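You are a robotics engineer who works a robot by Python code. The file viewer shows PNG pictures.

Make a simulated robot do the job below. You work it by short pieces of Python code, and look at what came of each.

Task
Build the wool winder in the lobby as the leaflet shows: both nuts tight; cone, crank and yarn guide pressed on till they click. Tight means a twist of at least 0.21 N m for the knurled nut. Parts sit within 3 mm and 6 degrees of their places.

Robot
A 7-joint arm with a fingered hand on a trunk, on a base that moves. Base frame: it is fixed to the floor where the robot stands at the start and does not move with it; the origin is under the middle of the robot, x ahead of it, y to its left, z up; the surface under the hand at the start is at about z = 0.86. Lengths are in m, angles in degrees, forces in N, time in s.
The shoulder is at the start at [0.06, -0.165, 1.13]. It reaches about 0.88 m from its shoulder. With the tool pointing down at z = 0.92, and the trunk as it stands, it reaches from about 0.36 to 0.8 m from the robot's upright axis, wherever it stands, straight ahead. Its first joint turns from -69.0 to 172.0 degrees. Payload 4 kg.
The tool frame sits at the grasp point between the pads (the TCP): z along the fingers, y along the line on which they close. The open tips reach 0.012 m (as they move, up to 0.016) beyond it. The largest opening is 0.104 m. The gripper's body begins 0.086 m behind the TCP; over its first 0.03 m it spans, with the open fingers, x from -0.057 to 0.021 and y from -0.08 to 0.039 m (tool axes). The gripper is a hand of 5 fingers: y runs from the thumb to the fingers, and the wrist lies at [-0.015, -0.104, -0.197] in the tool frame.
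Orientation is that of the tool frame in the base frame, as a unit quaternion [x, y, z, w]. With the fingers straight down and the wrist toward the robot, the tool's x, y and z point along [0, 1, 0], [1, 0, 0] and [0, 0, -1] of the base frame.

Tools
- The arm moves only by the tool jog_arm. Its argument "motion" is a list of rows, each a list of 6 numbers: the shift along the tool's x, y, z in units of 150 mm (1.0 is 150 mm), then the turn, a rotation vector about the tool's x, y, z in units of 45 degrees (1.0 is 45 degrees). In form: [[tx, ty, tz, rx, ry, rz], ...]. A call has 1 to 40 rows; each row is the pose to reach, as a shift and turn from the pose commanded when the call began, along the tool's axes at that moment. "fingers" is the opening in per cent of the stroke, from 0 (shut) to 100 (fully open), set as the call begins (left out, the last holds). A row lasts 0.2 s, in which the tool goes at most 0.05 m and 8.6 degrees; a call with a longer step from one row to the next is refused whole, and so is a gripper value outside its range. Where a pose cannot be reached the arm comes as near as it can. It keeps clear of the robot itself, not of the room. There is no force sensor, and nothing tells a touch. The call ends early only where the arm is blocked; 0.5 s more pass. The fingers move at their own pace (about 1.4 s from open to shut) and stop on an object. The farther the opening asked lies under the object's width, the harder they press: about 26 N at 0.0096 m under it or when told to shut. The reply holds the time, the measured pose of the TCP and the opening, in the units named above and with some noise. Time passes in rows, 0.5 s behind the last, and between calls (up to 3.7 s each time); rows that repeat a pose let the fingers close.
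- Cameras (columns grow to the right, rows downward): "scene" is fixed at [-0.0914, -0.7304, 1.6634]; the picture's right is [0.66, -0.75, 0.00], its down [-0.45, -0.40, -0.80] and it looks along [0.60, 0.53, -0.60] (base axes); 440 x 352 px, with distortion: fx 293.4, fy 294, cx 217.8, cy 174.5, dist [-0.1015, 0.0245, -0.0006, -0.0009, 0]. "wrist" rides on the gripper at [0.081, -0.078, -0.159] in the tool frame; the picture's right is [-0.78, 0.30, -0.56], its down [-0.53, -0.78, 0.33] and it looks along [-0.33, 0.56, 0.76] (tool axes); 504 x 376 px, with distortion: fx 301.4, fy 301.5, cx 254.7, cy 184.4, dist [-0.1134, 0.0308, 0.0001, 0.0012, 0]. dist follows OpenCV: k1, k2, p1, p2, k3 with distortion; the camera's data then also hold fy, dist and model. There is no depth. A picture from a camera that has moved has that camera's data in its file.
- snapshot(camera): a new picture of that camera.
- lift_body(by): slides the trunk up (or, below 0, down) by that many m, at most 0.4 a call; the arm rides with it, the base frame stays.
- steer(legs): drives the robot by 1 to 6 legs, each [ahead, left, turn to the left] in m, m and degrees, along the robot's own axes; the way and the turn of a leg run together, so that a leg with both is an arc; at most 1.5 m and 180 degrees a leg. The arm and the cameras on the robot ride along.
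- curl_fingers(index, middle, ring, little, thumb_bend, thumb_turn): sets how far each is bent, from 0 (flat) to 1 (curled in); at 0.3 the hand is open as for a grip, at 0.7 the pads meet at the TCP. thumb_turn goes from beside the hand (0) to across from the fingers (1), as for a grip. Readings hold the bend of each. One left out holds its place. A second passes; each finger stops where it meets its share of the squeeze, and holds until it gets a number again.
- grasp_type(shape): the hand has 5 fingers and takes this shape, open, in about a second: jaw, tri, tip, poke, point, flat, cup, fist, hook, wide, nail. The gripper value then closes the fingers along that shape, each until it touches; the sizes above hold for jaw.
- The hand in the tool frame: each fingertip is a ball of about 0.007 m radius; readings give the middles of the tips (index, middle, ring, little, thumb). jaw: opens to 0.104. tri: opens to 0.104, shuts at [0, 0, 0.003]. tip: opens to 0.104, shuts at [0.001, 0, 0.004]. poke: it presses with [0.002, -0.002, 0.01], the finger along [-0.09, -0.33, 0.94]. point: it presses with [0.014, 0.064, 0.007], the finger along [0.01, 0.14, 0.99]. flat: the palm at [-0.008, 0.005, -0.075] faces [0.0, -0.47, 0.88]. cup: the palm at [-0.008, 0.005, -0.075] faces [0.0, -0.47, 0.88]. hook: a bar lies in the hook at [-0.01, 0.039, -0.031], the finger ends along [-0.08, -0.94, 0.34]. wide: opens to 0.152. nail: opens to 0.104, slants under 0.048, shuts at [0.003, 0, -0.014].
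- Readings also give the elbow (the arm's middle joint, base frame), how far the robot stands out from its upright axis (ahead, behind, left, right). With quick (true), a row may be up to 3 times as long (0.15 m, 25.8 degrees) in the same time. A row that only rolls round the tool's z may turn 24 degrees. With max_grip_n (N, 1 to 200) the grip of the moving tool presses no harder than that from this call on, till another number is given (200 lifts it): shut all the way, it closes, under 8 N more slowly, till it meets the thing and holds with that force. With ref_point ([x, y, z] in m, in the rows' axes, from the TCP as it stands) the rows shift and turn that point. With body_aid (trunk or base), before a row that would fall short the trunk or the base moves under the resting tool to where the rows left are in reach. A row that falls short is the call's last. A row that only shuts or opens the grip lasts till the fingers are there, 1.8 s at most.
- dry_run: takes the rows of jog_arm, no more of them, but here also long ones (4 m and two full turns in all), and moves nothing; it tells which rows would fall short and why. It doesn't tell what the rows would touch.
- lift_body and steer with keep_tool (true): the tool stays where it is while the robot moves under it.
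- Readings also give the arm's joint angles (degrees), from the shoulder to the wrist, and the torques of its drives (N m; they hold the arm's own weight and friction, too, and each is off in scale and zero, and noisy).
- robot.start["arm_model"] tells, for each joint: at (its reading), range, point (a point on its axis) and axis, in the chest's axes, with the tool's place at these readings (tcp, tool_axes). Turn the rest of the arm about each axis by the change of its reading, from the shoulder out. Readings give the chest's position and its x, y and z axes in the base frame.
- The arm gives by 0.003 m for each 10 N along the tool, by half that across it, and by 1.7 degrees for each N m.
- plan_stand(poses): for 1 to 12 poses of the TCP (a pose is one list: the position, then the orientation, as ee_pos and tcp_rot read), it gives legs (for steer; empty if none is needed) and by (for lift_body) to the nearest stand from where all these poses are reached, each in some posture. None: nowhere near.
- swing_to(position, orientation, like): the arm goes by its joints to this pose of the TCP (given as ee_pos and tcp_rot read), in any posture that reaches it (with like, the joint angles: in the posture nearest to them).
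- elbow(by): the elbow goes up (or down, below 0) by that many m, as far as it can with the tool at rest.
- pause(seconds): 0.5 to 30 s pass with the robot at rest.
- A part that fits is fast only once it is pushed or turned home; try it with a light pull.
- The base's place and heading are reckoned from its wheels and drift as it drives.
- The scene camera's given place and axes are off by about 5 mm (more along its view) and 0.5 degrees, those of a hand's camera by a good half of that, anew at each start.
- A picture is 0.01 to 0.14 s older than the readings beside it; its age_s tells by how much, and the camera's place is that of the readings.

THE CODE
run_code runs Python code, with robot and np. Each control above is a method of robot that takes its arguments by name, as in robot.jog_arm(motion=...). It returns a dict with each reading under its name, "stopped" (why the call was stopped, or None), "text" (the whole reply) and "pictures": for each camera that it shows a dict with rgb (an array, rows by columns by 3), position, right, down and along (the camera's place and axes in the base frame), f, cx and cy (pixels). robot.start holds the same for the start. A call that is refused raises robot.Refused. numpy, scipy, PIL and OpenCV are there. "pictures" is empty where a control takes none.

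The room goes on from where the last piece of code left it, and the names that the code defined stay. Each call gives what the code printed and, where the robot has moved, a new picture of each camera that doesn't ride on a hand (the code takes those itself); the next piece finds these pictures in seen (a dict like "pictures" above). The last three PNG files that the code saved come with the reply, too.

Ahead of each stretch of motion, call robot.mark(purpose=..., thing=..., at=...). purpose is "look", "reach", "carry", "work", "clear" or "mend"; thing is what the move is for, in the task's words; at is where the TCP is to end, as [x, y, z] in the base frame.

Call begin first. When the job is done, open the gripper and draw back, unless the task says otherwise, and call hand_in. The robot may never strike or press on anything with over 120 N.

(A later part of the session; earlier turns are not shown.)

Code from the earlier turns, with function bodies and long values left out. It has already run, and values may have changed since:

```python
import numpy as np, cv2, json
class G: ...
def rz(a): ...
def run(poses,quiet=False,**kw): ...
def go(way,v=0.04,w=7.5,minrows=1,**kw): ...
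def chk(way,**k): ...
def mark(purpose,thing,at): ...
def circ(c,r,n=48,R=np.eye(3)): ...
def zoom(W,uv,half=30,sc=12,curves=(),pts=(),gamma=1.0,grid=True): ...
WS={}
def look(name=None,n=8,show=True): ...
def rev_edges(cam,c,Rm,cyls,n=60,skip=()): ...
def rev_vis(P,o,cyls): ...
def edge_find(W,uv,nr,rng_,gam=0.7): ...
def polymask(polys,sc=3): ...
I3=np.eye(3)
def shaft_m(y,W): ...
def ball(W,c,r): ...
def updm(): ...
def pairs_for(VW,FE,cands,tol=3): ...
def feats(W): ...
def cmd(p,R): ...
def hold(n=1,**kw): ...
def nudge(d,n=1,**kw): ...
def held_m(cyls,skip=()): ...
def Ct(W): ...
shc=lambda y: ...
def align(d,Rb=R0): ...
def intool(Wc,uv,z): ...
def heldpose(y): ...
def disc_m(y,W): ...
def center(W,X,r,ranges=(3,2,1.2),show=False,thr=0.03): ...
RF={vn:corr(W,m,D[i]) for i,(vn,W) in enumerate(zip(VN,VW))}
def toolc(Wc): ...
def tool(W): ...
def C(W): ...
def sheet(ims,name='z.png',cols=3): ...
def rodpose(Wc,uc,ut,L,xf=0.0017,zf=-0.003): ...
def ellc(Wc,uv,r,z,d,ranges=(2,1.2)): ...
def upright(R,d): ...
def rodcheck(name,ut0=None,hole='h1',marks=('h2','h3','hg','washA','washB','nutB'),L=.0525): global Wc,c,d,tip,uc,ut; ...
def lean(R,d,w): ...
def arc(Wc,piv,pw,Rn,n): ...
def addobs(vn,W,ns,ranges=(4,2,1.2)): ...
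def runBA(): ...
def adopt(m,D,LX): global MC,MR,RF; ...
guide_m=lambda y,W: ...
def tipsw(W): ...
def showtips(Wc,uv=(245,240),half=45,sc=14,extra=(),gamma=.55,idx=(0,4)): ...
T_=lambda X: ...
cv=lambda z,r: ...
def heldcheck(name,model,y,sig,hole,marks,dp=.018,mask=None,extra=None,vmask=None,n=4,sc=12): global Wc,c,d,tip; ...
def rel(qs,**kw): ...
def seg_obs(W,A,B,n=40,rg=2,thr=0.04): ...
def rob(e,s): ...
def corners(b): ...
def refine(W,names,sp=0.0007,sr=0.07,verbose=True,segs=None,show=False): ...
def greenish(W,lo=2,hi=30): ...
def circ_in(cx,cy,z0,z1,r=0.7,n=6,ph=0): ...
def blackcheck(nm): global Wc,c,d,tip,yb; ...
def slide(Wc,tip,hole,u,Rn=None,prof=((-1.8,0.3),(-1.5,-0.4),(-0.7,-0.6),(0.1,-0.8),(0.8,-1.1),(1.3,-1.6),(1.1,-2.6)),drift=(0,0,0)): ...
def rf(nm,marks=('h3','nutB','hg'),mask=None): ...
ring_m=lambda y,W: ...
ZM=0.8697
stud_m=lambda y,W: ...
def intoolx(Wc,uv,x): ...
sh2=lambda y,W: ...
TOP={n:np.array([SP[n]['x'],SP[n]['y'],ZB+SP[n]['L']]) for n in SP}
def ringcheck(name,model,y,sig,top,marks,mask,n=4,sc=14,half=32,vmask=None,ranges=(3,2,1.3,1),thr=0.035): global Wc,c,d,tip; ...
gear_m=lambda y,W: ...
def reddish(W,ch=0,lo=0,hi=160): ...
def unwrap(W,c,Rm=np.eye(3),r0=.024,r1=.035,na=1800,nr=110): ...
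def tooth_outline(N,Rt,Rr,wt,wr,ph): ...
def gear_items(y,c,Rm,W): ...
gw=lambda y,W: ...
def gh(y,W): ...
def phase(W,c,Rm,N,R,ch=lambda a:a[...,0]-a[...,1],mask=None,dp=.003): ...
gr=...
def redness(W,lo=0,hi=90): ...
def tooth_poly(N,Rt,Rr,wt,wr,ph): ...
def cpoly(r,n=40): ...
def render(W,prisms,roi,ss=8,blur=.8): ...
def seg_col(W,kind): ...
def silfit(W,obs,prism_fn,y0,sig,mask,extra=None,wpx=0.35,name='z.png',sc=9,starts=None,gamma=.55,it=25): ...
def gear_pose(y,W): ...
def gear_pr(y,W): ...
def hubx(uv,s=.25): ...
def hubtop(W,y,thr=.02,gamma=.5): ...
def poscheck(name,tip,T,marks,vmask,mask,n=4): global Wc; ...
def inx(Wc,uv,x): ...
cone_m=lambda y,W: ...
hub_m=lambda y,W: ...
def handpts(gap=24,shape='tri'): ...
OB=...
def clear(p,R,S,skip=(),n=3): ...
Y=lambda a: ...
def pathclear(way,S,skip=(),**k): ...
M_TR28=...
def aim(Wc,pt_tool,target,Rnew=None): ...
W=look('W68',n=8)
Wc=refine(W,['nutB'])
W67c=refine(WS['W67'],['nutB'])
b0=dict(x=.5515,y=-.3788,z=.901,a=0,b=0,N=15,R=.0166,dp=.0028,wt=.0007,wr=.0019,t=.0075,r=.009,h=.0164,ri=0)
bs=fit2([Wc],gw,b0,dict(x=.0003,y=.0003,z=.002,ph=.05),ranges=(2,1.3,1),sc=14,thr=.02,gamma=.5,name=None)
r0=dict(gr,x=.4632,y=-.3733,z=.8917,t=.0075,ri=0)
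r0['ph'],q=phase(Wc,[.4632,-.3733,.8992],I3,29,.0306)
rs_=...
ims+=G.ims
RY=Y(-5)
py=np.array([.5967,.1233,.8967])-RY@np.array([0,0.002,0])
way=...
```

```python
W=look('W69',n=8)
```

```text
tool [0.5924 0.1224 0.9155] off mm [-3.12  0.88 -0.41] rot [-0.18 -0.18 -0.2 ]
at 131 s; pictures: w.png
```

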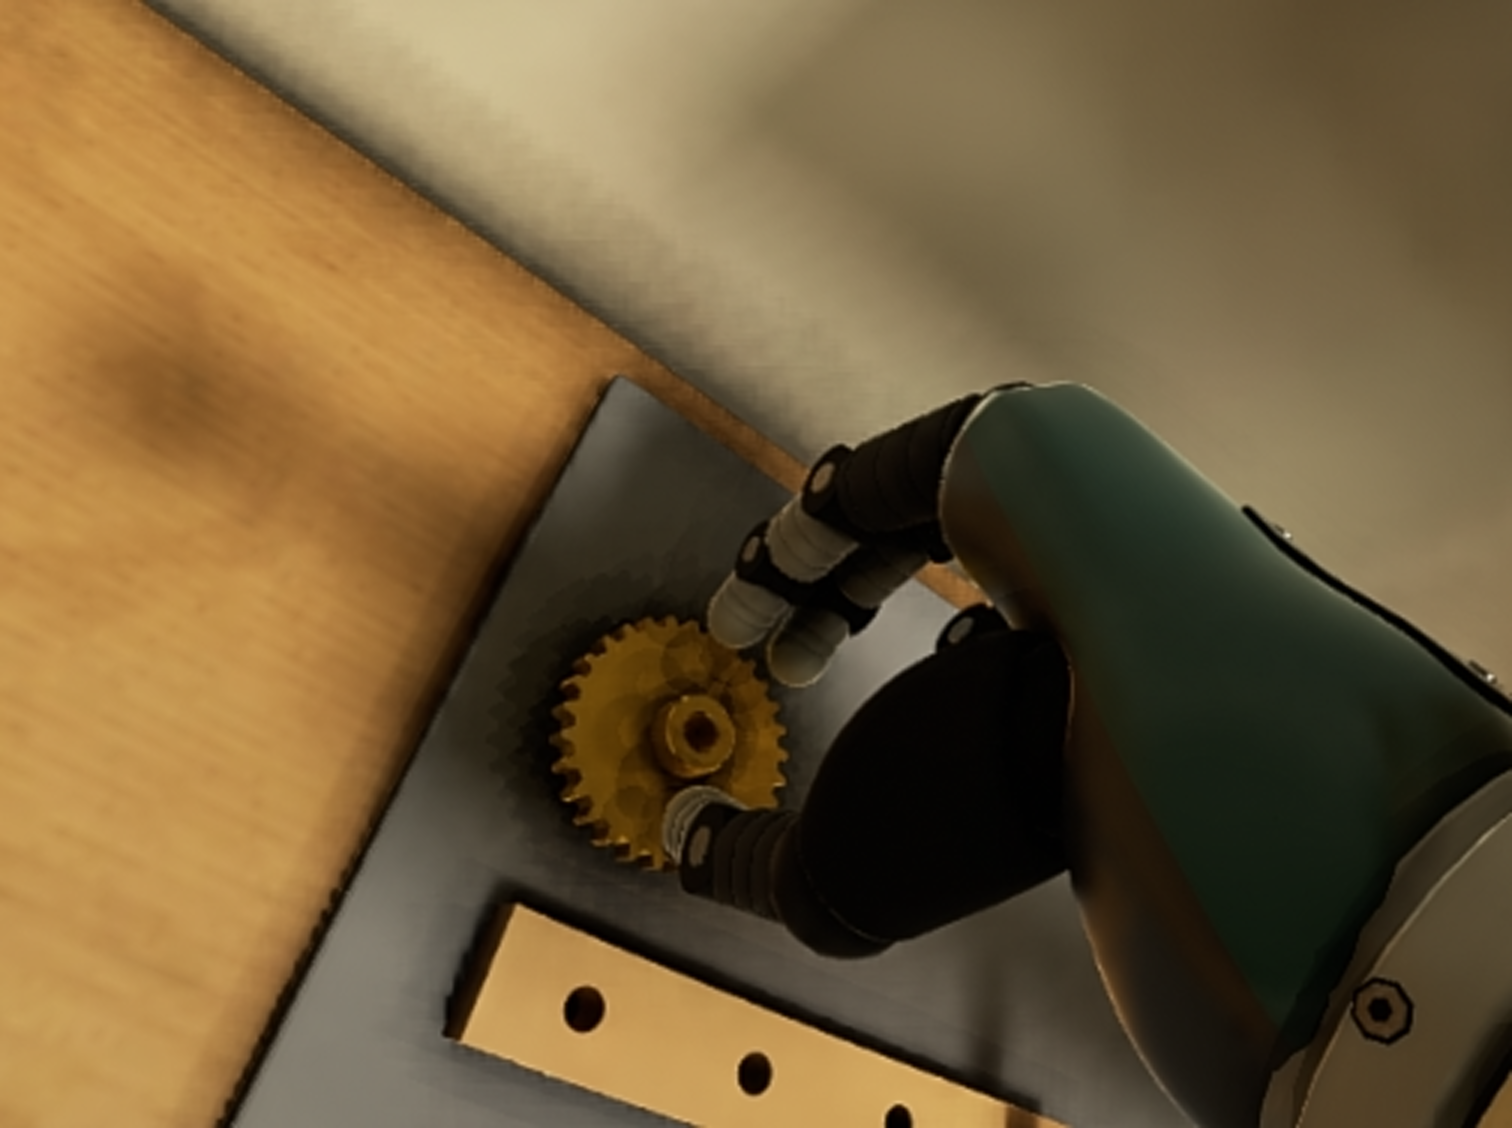

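```python
W['mask']=M_TR28; Wc=refine(W,['yel','rackh'],segs=[]); Wc['mask']=M_TR28; RF['W69']=Wc; p,R=tool(Wc); print((p-G.p)*1e3)
y0=dict(gr,x=.5967,y=.1233,z=ZM,t0=.009,t=.0165,h=.0247,ri=.0045)
y0['ph'],q=phase(RF['W9'],[.5967,.1233,.8862],I3,29,.0306,ch=lambda a:a[...,0]-a[...,2]); print(y0['ph'],q)
gy=fit2([RF['W9'],RF['W27'],Wc],gw,y0,dict(x=.001,y=.001,t=.001,h=.001,ph=.03,R=.0005,r=.0005),ranges=(2,1.3,1),sc=7,thr=.025,gamma=.6)
```

```text
refine d [ 1.33  1.12  0.71  0.01 -0.03  0.06] sd [0.28 0.33 0.4 ] {'yel': [-0.2, -0.2], 'rackh': [0.1, 0.1]} []
[-1.6094  2.0946  0.3242]
-0.014237000515055614 16.268598115120973
x=596.50(0.06) y=123.33(0.04) t=16.80(0.12) h=25.18(0.11) ph=-17.01(1.89) R=30.59(0.05) r=9.00(0.04) n [227, 251, 194] rms 0.38
at 131 s; pictures: z.png
```

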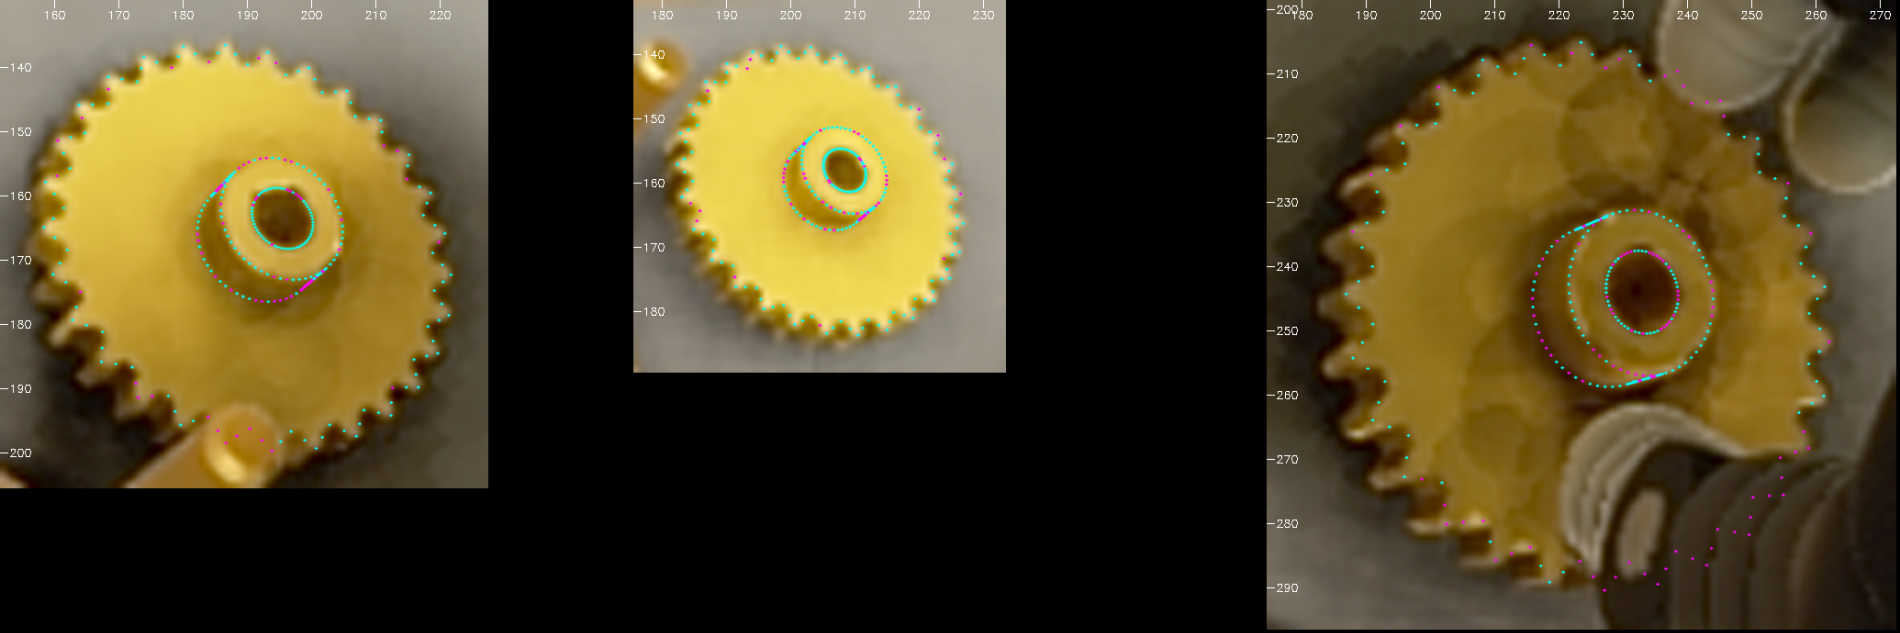

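```python
gp=np.array([0,0.002,0.0106]); tg=np.array([.5966,.1233,.8866])
pf,Rf=aim(Wc,gp,tg-np.array([0.5e-3,0,0.3e-3]),RY)
go([(pf,Rf)],v=0.006,fingers=23,max_grip_n=8)
W=look('W70',n=4,show=False); W['mask']=M_TR28; Wc=refine(W,['yel','rackh'],segs=[]); p,R=tool(Wc)
print('face centre in tool',R.T@(tg-p)*1e3, 'off',(p-G.p)*1e3); print(np.round(G.last['fingertips'],4))
sheet([showtips(Wc,(245,238),50,11,[(circ([.5966,.1233,.895],.009),(255,0,255))],idx=(0,1,4))])
```

```text
t 132.9 stop None pos [0.5944 0.1211 0.8984] err mm [-1.3 -0.3  1.8] rot [-0.  -0.4  0.2] gap 0.0247 q [82.1, 5.4, -104.4, 80.3, 45.6, -71.9, 93.3]
tool [0.5944 0.1231 0.8985] off mm [-1.3   1.69  1.96] rot [-0.02 -0.27  0.27]
refine d [ 0.62  0.54  0.67 -0.01 -0.01  0.03] sd [0.26 0.28 0.33] {'yel': [-0.1, -0.1], 'rackh': [0.1, 0.0]} []
face centre in tool [-0.2495  1.4938 12.6351] off [-0.6012  2.2549  2.6584]
[[ 0.0087  0.0179  0.0042]
 [-0.009   0.0176  0.0036]
 [-0.0253 -0.0068 -0.0558]
 [-0.0373 -0.0088 -0.0615]
 [ 0.     -0.02    0.0031]]
at 133 s; pictures: scene, z.png
```

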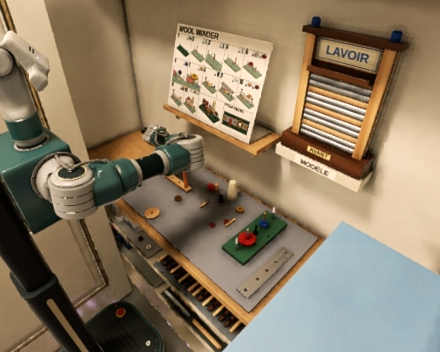

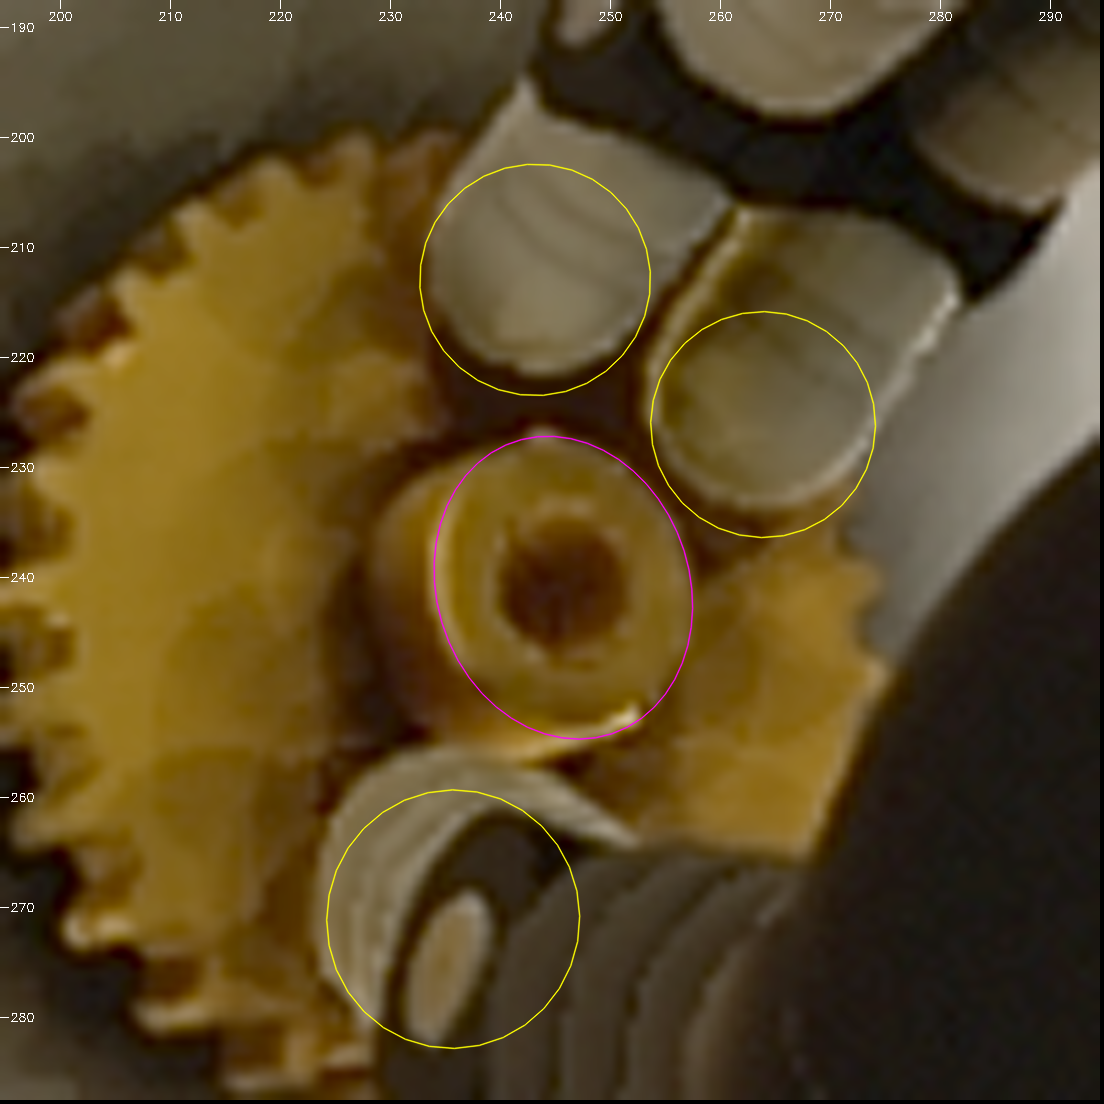

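```python
run([(G.p+[-0.0003,0,-0.0008],G.R)]*3,fingers=7,max_grip_n=8); print(np.round(G.last['fingertips'],4))
W=look('W71',n=3,show=False); W['mask']=M_TR28; Wg=refine(W,['yel','rackh'],segs=[]); p,R=tool(Wg); print('face centre in tool',R.T@(tg-p)*1e3, 'off',(p-G.p)*1e3)
mark('carry','yellow gear',TOP['black']+[0,0,-0.008])
go([(G.p+[0,0,0.025],G.R)],v=0.011); print(np.round(G.last['fingertips'],4))
W=look('W72',n=4,show=False); sheet([zoom(Wg,(237,243),50,9,gamma=.5),zoom(C(W),(237,243),50,9,gamma=.5)])
```

```text
t 134.0 stop None pos [0.5943 0.1215 0.8985] err mm [-1.1  0.1  2.7] rot [-0.  -0.2  0.2] gap 0.0124 q [82.1, 5.4, -104.4, 80.2, 45.6, -71.8, 93.2]
[[ 0.0086  0.0116  0.0037]
 [-0.0097  0.0127  0.0034]
 [-0.0253 -0.0068 -0.0558]
 [-0.0361 -0.0075 -0.0625]
 [ 0.     -0.0153  0.0029]]
tool [0.5943 0.1234 0.8987] off mm [-1.08  2.02  2.95] rot [ 0.05 -0.19  0.3 ]
refine d [ 0.58 -0.27 -0.64 -0.01 -0.    0.04] sd [0.26 0.28 0.34] {'yel': [-0.1, 0.1], 'rackh': [0.1, -0.1]} []
face centre in tool [ 0.2144  1.5962 11.5012] off [-0.4214  1.7884  2.3254]
t 135.3 stop None pos [0.5956 0.122  0.9202] err mm [ 0.2  0.6 -0.6] rot [-0.  -0.2  0.1] gap 0.0124 q [84.2, 6.0, -103.6, 82.1, 47.4, -73.4, 92.8]
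[[ 0.0085  0.0115  0.0043]
 [-0.0095  0.0098  0.0033]
 [-0.0251 -0.0057 -0.0645]
 [-0.0362 -0.0059 -0.0703]
 [ 0.0004 -0.0139  0.0022]]
tool [0.5936 0.1225 0.9204] off mm [-1.8  1.1 -0.4] rot [-0.18 -0.18  0.25]
at 135 s; pictures: scene, z.png
```

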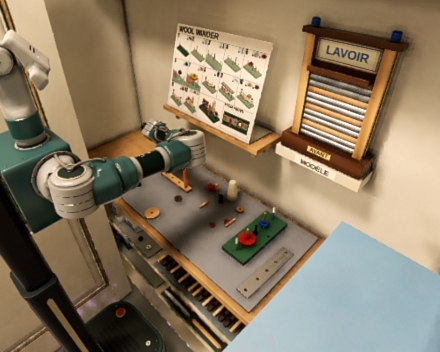

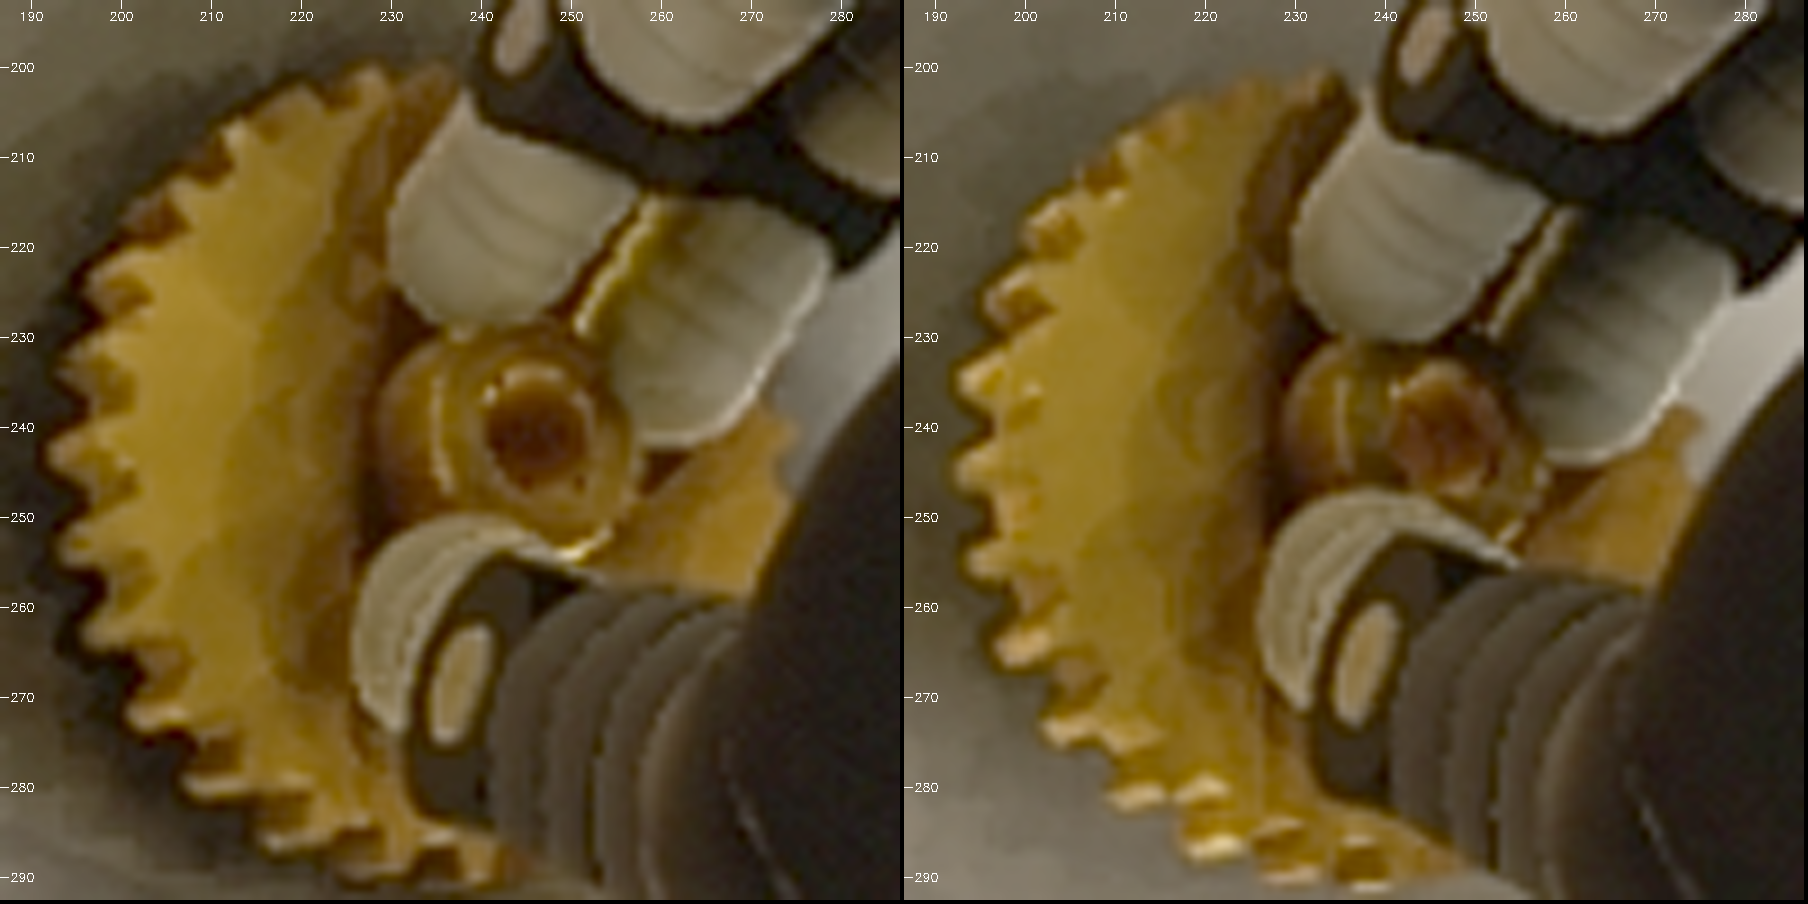

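```python
G.off=np.array([-1.0,2.1,1.6])*1e-3
tipy=np.array([0,0.001,0.028]); RT=Y(-48); pt=TOP['black']+[0,0,0.005]-RT@tipy
way=[cmd([0.56,0.125,0.94],RY),cmd([0.475,0.11,0.955],RY),cmd([0.432,0.01,0.962],Y(-14)),cmd([0.445,-0.14,0.966],Y(-28)),cmd([0.503,-0.28,0.968],Y(-44)),cmd(pt+[0.0015,0.03,0.004],RT),cmd(pt,RT)]
ring=np.array([[.027*np.cos(a),.001+.027*np.sin(a),.015,.004] for a in np.linspace(0,6.28,24)])
pathclear(way,np.vstack([handpts(14),ring])); r=chk(way)
```

```text
[(9.6, 'steel'), (9.7, 'brass'), (17.1, 'black'), (19.9, 'shelf'), (32.0, 'rack'), (35.7, 'guidering'), (44.1, 'wall')]
17 every row is in reach
at 135 s; pictures: scene
```

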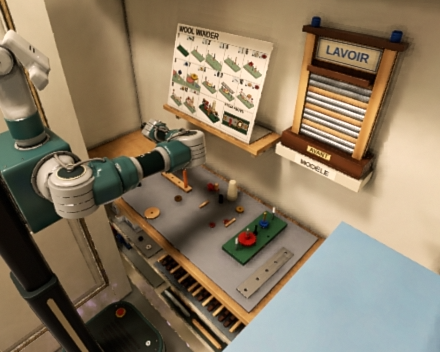

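```python
go(way,v=0.04)
```

```text
t 139.5 stop None pos [ 0.5075 -0.3788  0.9604] err mm [-0.  -1.6  0.2] rot [-0.2 -0.1  0.1] gap 0.0121 q [92.9, 73.9, -108.2, 112.6, 46.2, -77.0, 96.8]
at 140 s; pictures: scene
```

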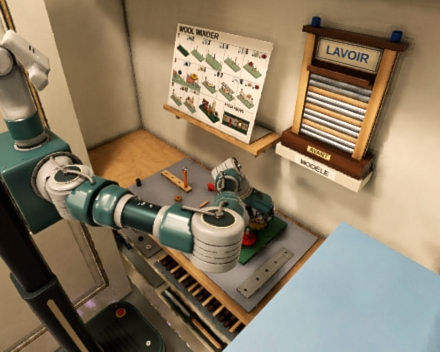

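```python
W=look('W73',n=8)
```

```text
tool [ 0.5079 -0.3767  0.9604] off mm [0.41 0.52 0.16] rot [-0.34 -0.    0.03]
at 140 s; pictures: w.png
```

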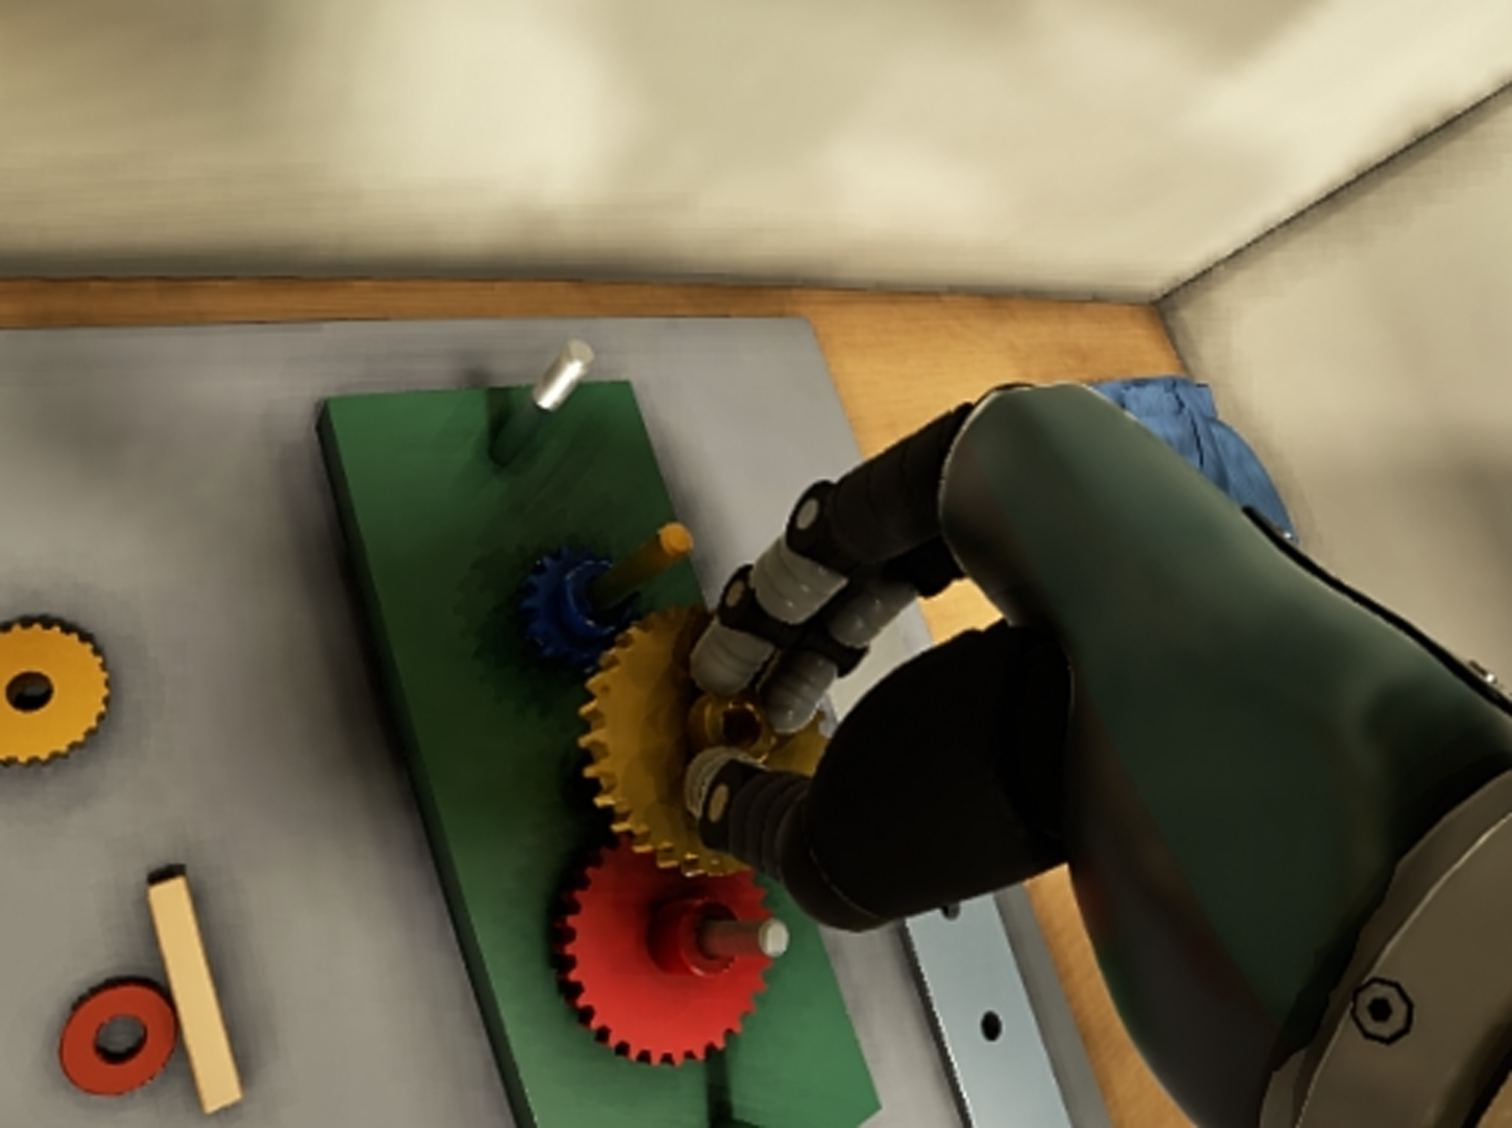

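```python
M_TRY=polymask([[(686,660),(695,635),(715,608),(728,570),(785,525),(800,484),(832,476),(975,398),(1070,378),(1512,700),(1512,1128),(1190,1128),(1075,865),(850,935),(790,905),(770,875),(698,845),(680,795),(688,755),(720,742),(760,762),(810,772),(840,720),(900,660),(1000,620),(950,575),(915,595),(865,655),(830,695),(800,730),(775,730),(758,695),(745,688),(712,694)]])
M_TRYv=np.maximum(M_TRY,polymask([[(570,700),(600,630),(680,590),(720,595),(830,720),(770,880),(680,880),(590,800)]]))
W['mask']=M_TRYv; Wc=refine(W,['nutB']); Wc['mask']=M_TRY; RF['W73']=Wc; p,R=tool(Wc)
Wg['mask']=M_TRY; pg,Rg=tool(Wg); cg=Rg.T@(np.array([.5965,.1233,ZM])-pg); print('at grasp',cg*1e3)
def gh2(y,W):
    c,Rm=gear_pose(y,W); it=gear_items(y,c,Rm,W); o=Rm.T@(W['position']-c); u=o[:2]/np.linalg.norm(o[:2])
    P,T=tooth_outline(y['N'],y['R'],y['R']-y['dp'],y['wt'],y['wr'],y['ph']); k=np.arange(len(P))%4
    fr=(P[:,:2]@u)/np.linalg.norm(P[:,:2],axis=1); P=P+[0,0,y.get('t0',0)]
    it.append(dict(P=c+P@Rm.T,T=T@Rm.T,V=(fr>0.85)|((k==1)&(fr>0.1)))); return it
# phase in the held frame: frame = R@diag(1,-1,-1)
def ph_world(y,W):
    c,Rm=gear_pose(y,W); v=Rm@np.array([np.cos(y['ph']),np.sin(y['ph']),0]); return np.arctan2(v[1],v[0])
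v=(Rg@np.diag([1,-1,-1.])).T@np.array([np.cos(gy['ph']),np.sin(gy['ph']),0]); ph0=np.arctan2(v[1],v[0])
y0=dict(gy,held=True,x=cg[0],y=cg[1],z=cg[2],a=0,b=0,ph=ph0,t0=.009)
SGY=dict(x=.001,y=.001,z=.0004,a=.04,b=.04,ph=.03); ims=[]
W72c=C(WS['W72']); W72c['mask']=M_TRY
for Wk in (Wg,W72c,Wc):
    yg=fit2([Wk],gh2,y0,SGY,ranges=(2,1.5,1.2,1),sc=7,thr=.025,gamma=.55,name=None); ims+=G.ims
print(ph0); sheet(ims)
c,d=heldpose(yg); tip=c; print('bore-top',(p+R@tip-TOP['black'])*1e3,'dir',R@d,'off',(p-G.p)*1e3)
```

```text
refine d [ 0.47  0.14  0.17 -0.   -0.02  0.04] sd [0.36 0.26 0.38]  [(30, -0.02), (30, -0.03), (16, 0.01)]
at grasp [ 0.1426  1.507  28.4011]
x=-0.16(0.23) y=1.03(0.26) z=28.44(0.30) a=4.71(9.44) b=6.16(9.66) ph=-1508.42(4.64) n [133] rms 0.43
x=-0.66(0.24) y=0.94(0.26) z=28.55(0.31) a=17.64(9.49) b=23.60(9.12) ph=-1477.39(5.10) n [111] rms 0.39
x=-0.00(0.30) y=1.06(0.34) z=28.31(0.32) a=-20.75(13.33) b=-9.97(10.82) ph=-1531.56(6.95) n [91] rms 0.42
-1.5089991022035694
bore-top [ 2.0172 -1.6174  3.4349] dir [ 0.0208 -0.0129 -0.9997] off [0.9973 0.6446 0.3372]
at 140 s; pictures: z.png
```

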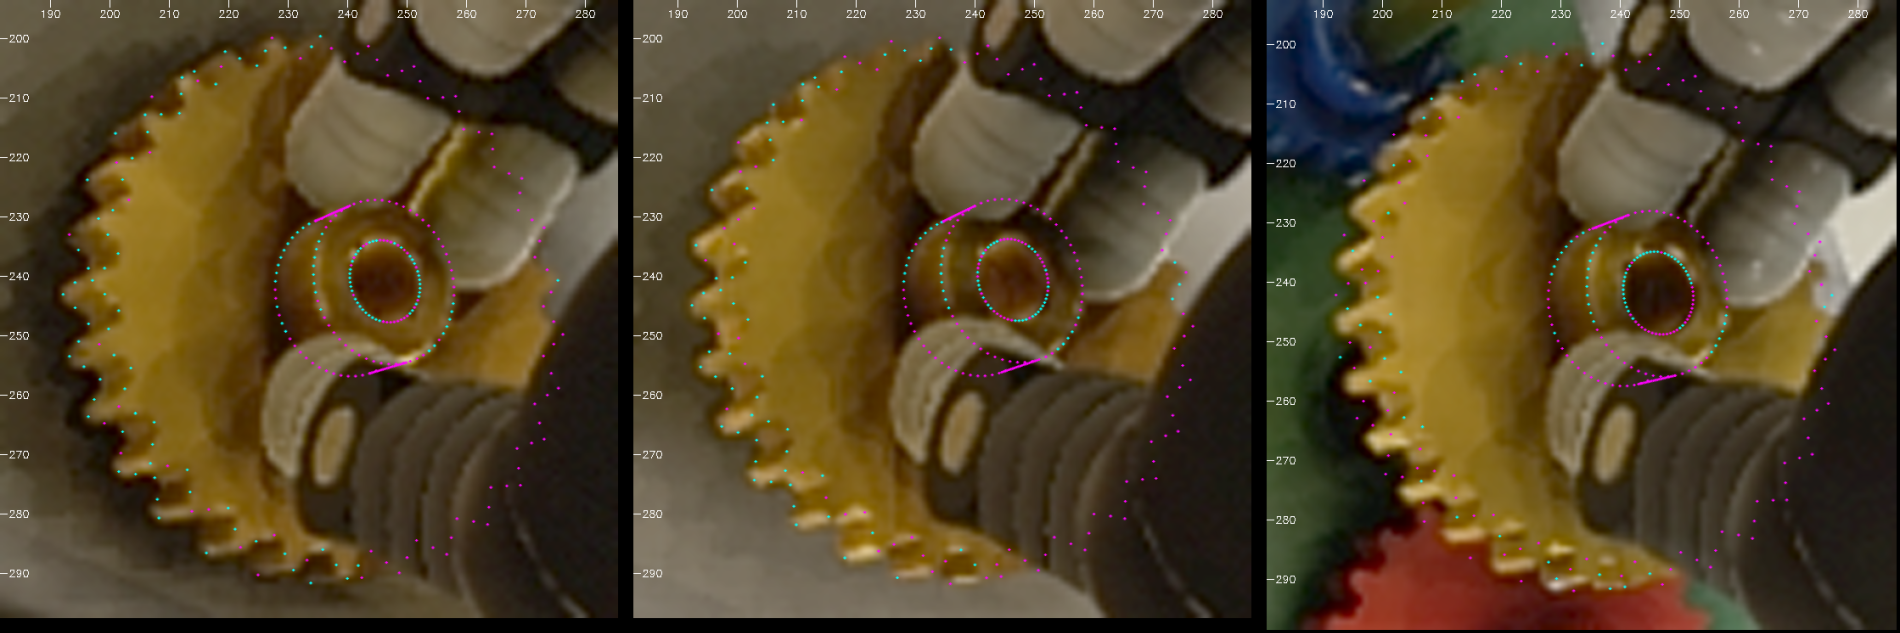

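```python
y1=dict(y0,x=-.0006,y=.0003,z=.0284,ph=-1.435)
yg=fit2([Wc],gh2,y1,SGY,ranges=(2,1.5,1.2,1),sc=12,thr=.025,gamma=.55)
c,d=heldpose(yg); tip=c; print('bore-top',(p+R@tip-TOP['black'])*1e3,'dir',R@d,'off',(p-G.p)*1e3)
ims=G.ims
b2=fit2([Wc,RF['W68']],gw,dict(bs,z=.902),dict(x=.0003,y=.0003,z=.001,ph=.05),ranges=(1.5,1.3,1),sc=14,thr=.015,gamma=.45,name=None); ims+=G.ims[:1]
r2=fit2([Wc],gw,dict(rs_),dict(x=.0003,y=.0003,z=.001,ph=.05),ranges=(1.5,1.3,1),sc=8,thr=.02,gamma=.55,name=None); ims+=G.ims[:1]; sheet(ims,cols=2)
print('yellow world phase deg',np.degrees(ph_world(yg,Wc)))
```

```text
x=-0.21(0.24) y=0.96(0.25) z=28.56(0.29) a=-2.87(9.85) b=-4.58(8.59) ph=-1432.38(5.12) n [133] rms 0.45
bore-top [ 1.7982 -1.6823  3.1802] dir [ 0.0048 -0.0033 -1.    ] off [0.9973 0.6446 0.3372]
x=551.66(0.08) y=-378.55(0.21) z=903.13(0.43) ph=23.68(6.42) n [117, 124] rms 0.46
x=463.29(0.10) y=-373.08(0.17) z=893.12(0.36) ph=-95.58(2.99) n [172] rms 0.35
yellow world phase deg -40.00593544283904
at 140 s; pictures: z.png
```

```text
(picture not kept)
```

```python
tip=np.array([0.0,0.0012,0.0285]); T=TOP['black']; print((p+R@tip-T)*1e3)
Rn=rz(-4.2)@R; dr=np.array([-1.0,1.0,0.8])*1e-3
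run([aim(Wc,tip,T+np.array(q)*1e-3-dr,rz(a)@R) for q,a in [((0.3,-0.3,3.0),-3),((0,0,2.0),-4.2),((0,0,1.0),-4.2),((0,0,-0.5),-4.2),((0,0,-2),-4.2),((0,0,-3.5),-4.2)]])
print(np.round(G.last['fingertips'],4))
poscheck('W74',tip,T,['nutB'],M_TRYv,M_TRY)
yg2=fit2([Wc],gh2,yg,SGY,ranges=(2,1.5,1.2,1),sc=12,thr=.025,gamma=.55); print(np.degrees(ph_world(yg2,Wc)))
```

```text
[ 2.1169 -1.7229  3.2408]
t 141.2 stop None pos [ 0.5058 -0.3759  0.9524] err mm [-0.7  0.6 -0.3] rot [-0.1 -0.   0.1] gap 0.0121 q [91.7, 72.5, -108.1, 112.3, 46.1, -79.5, 101.5]
[[ 0.0082  0.0096  0.0035]
 [-0.0095  0.0098  0.0033]
 [-0.0245 -0.0044 -0.066 ]
 [-0.0366 -0.0062 -0.0709]
 [-0.001  -0.0142  0.0019]]
tool [ 0.5054 -0.3743  0.9536] off mm [-1.09  2.19  0.97] rot [-0.13  0.13  0.12]
refine d [ 0.39  0.28 -0.24  0.   -0.01  0.05] sd [0.33 0.24 0.2 ]  [(30, -0.03), (29, -0.01), (16, -0.03), (8, 0.02)]
p [ 505.92 -373.98  953.38] off [-0.56  2.47  0.72] tip-T [-0.61  0.93 -3.93]
x=-0.12(0.22) y=1.12(0.26) z=28.67(0.29) a=-6.55(9.41) b=-8.73(8.02) ph=-1435.47(4.89) n [125] rms 0.41
-44.27754004324098
at 141 s; pictures: scene, z.png
```

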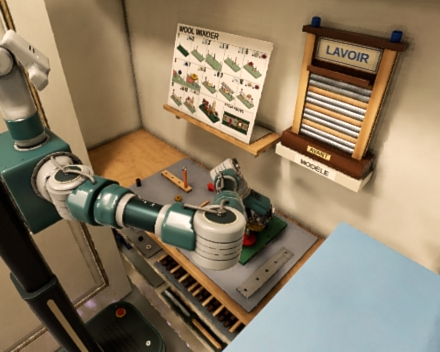

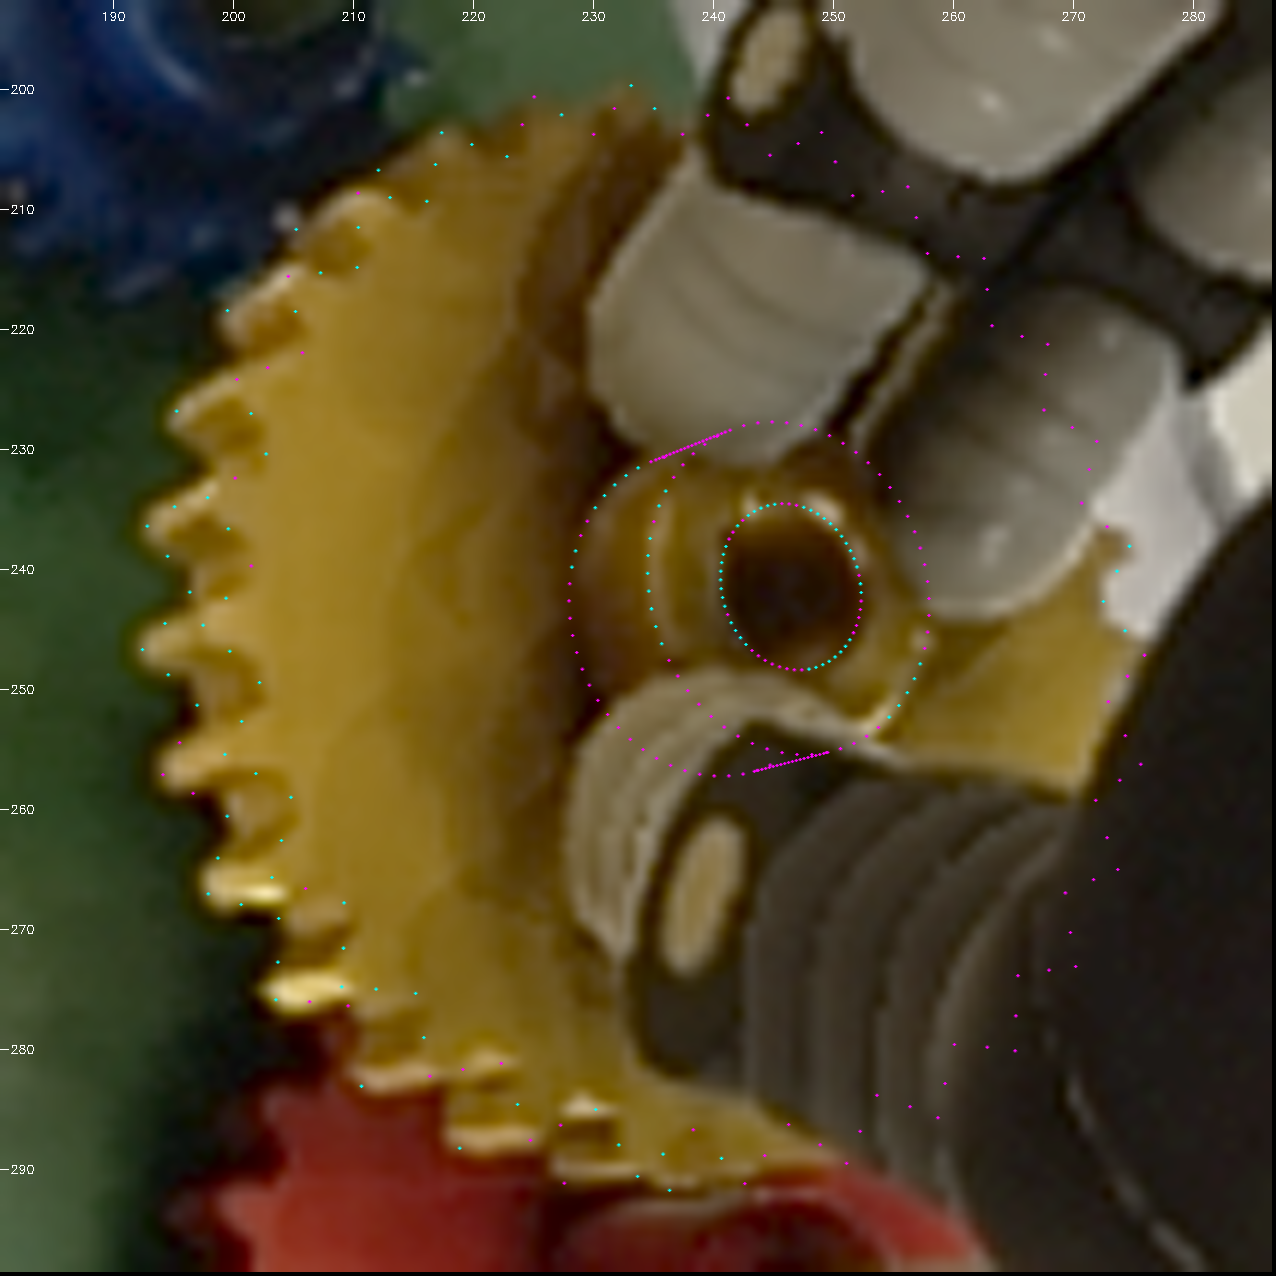

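```python
p,R=tool(Wc); Rn=lean(R,np.array([0,0,1.]),[0,0,-1]); ax=np.array([.5074,-.3760])
run([aim(Wc,tip,np.r_[ax,z-0.0008],Rn) for z in (.922,.916,.910,.905,.9025,.9005,.8985)])
print(np.round(G.last['fingertips'],4))
poscheck('W75',tip,np.r_[ax,.893],['nutB'],M_TRYv,M_TRY)
yg2=fit2([Wc],gh2,yg,SGY,ranges=(2,1.5,1.2,1),sc=9,thr=.025,gamma=.55,name=None); print(np.degrees(ph_world(yg2,Wc)))
sheet([G.ims[0],zoom(Wc,(225,250),85,6,gamma=.5)])
```

```text
t 142.9 stop None pos [ 0.5066 -0.3766  0.9263] err mm [-0.6  0.9  0.8] rot [-0.1  0.1  0.1] gap 0.012 q [88.3, 71.3, -108.9, 110.6, 43.6, -76.8, 103.8]
[[ 0.0082  0.0096  0.0035]
 [-0.0095  0.0098  0.0033]
 [-0.0245 -0.0044 -0.066 ]
 [-0.0366 -0.0062 -0.0709]
 [-0.001  -0.0142  0.0019]]
tool [ 0.5062 -0.375   0.9275] off mm [-1.01  2.52  2.06] rot [-0.24  0.23  0.15]
refine d [ 0.46 -0.   -0.95  0.02 -0.01  0.05] sd [0.32 0.21 0.21]  [(28, -0.0), (30, -0.02), (15, -0.03), (5, 0.06)]
p [ 506.8  -374.96  926.55] off [-0.43  2.56  1.07] tip-T [0.09 0.05 5.06]
x=-0.36(0.21) y=1.08(0.23) z=28.73(0.28) a=-2.55(8.35) b=0.08(7.65) ph=-1437.91(4.47) n [125] rms 0.36
-44.37964789572743
at 143 s; pictures: scene, z.png
```

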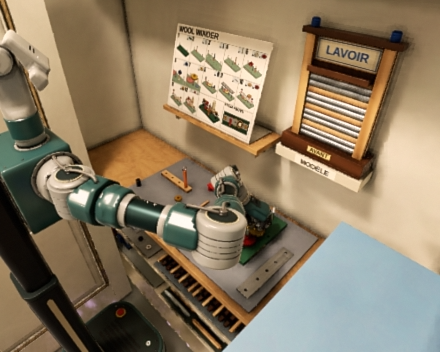

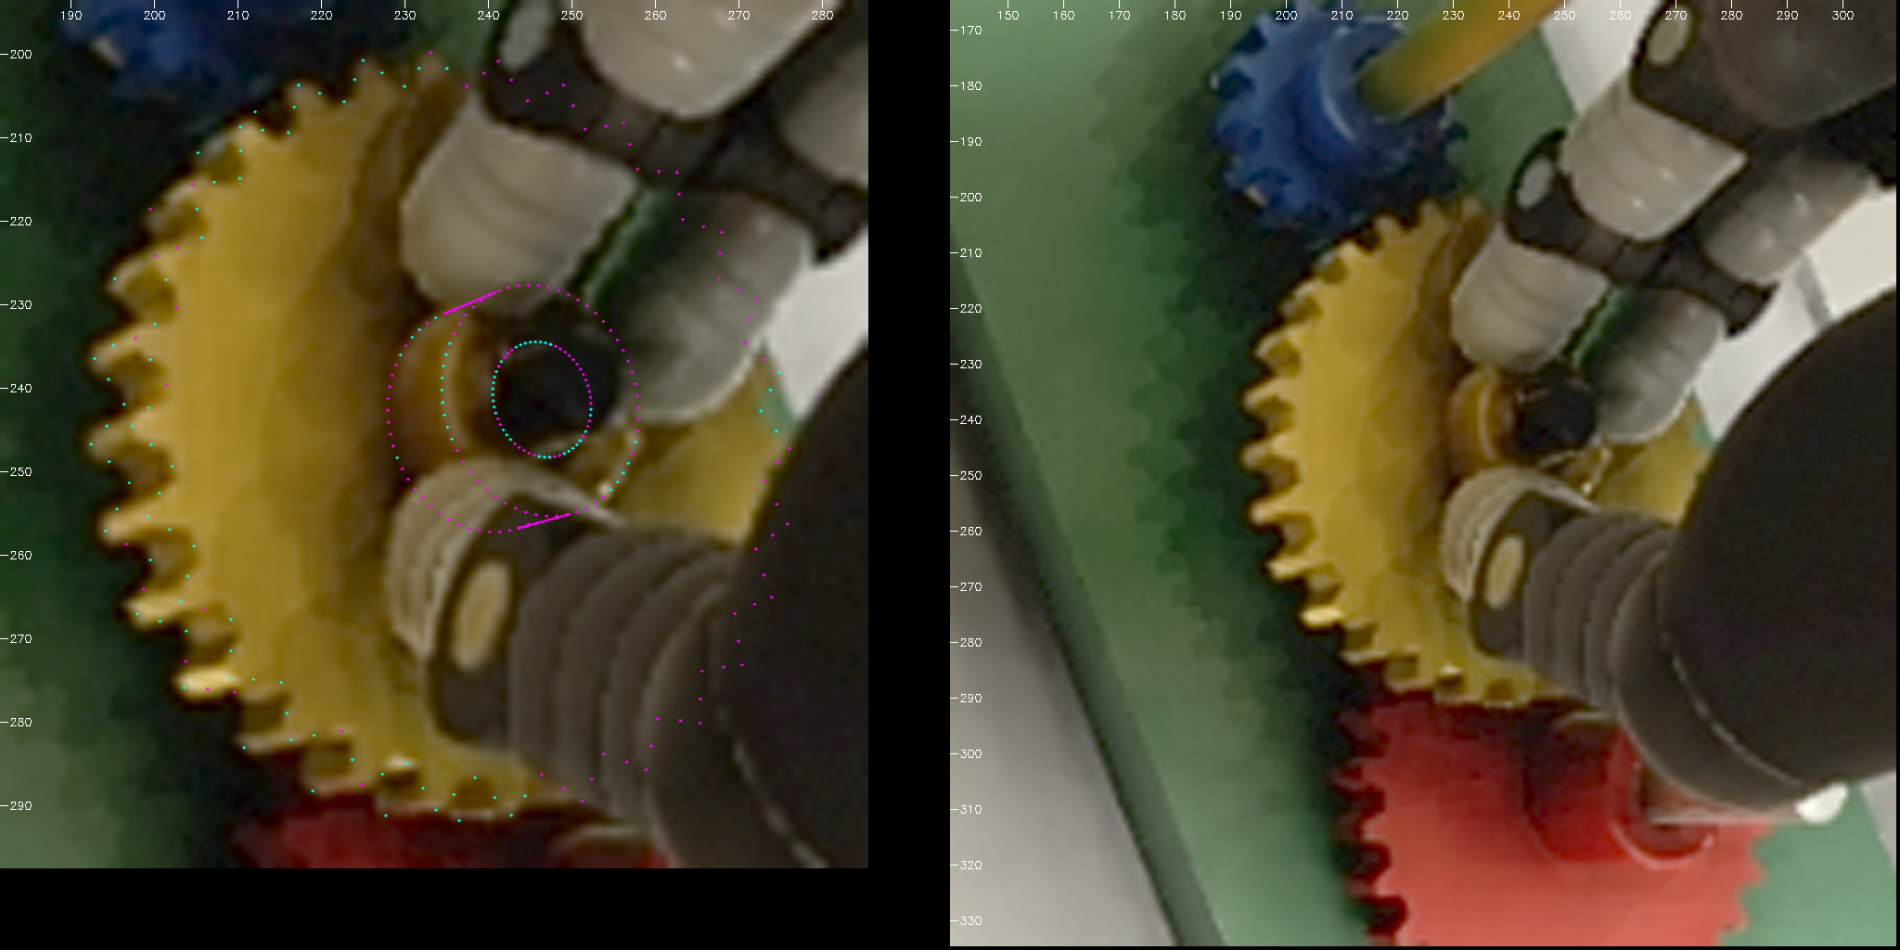

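```python
rel([(0,0,-2.5),(0,0,-5.2)])
mark('clear','yellow gear',[0.507,-0.375,0.975])
hold(1,fingers=24)
poscheck('W76',tip,np.r_[ax,.893],['nutB'],M_TRYv,M_TR28)
yw_=fit2([Wc],gh2,dict(yg,held=False,x=.5074,y=-.376,z=.893,a=0,b=0,ph=np.radians(-44.3),ri=0),dict(x=.0004,y=.0004,z=.002,ph=.03),ranges=(2,1.5,1.2,1),sc=9,thr=.025,gamma=.55)
```

```text
t 143.8 stop None pos [ 0.5065 -0.3771  0.9219] err mm [-0.7  0.4  1.6] rot [-0.1  0.1  0.1] gap 0.012 q [87.7, 71.2, -109.0, 110.2, 43.1, -76.2, 104.2]
t 145.3 stop None pos [ 0.5066 -0.377   0.9221] err mm [-0.6  0.5  1.8] rot [-0.1  0.1  0.1] gap 0.0273 q [87.7, 71.1, -109.0, 110.2, 43.1, -76.2, 104.2]
tool [ 0.5052 -0.3759  0.9212] off mm [-1.99  1.66  0.94] rot [-0.22  0.25  0.19]
refine d [ 1.09  0.79  0.69  0.01 -0.05  0.02] sd [0.32 0.2  0.2 ]  [(27, -0.04), (28, -0.1), (17, 0.0), (5, -0.02)]
p [ 506.5  -375.05  921.88] off [-0.72  2.47  1.6 ] tip-T [-0.2  -0.04  0.38]
x=506.82(0.05) y=-375.93(0.21) z=893.44(0.38) ph=-774.96(3.21) n [143] rms 0.35
at 145 s; pictures: scene, z.png
```

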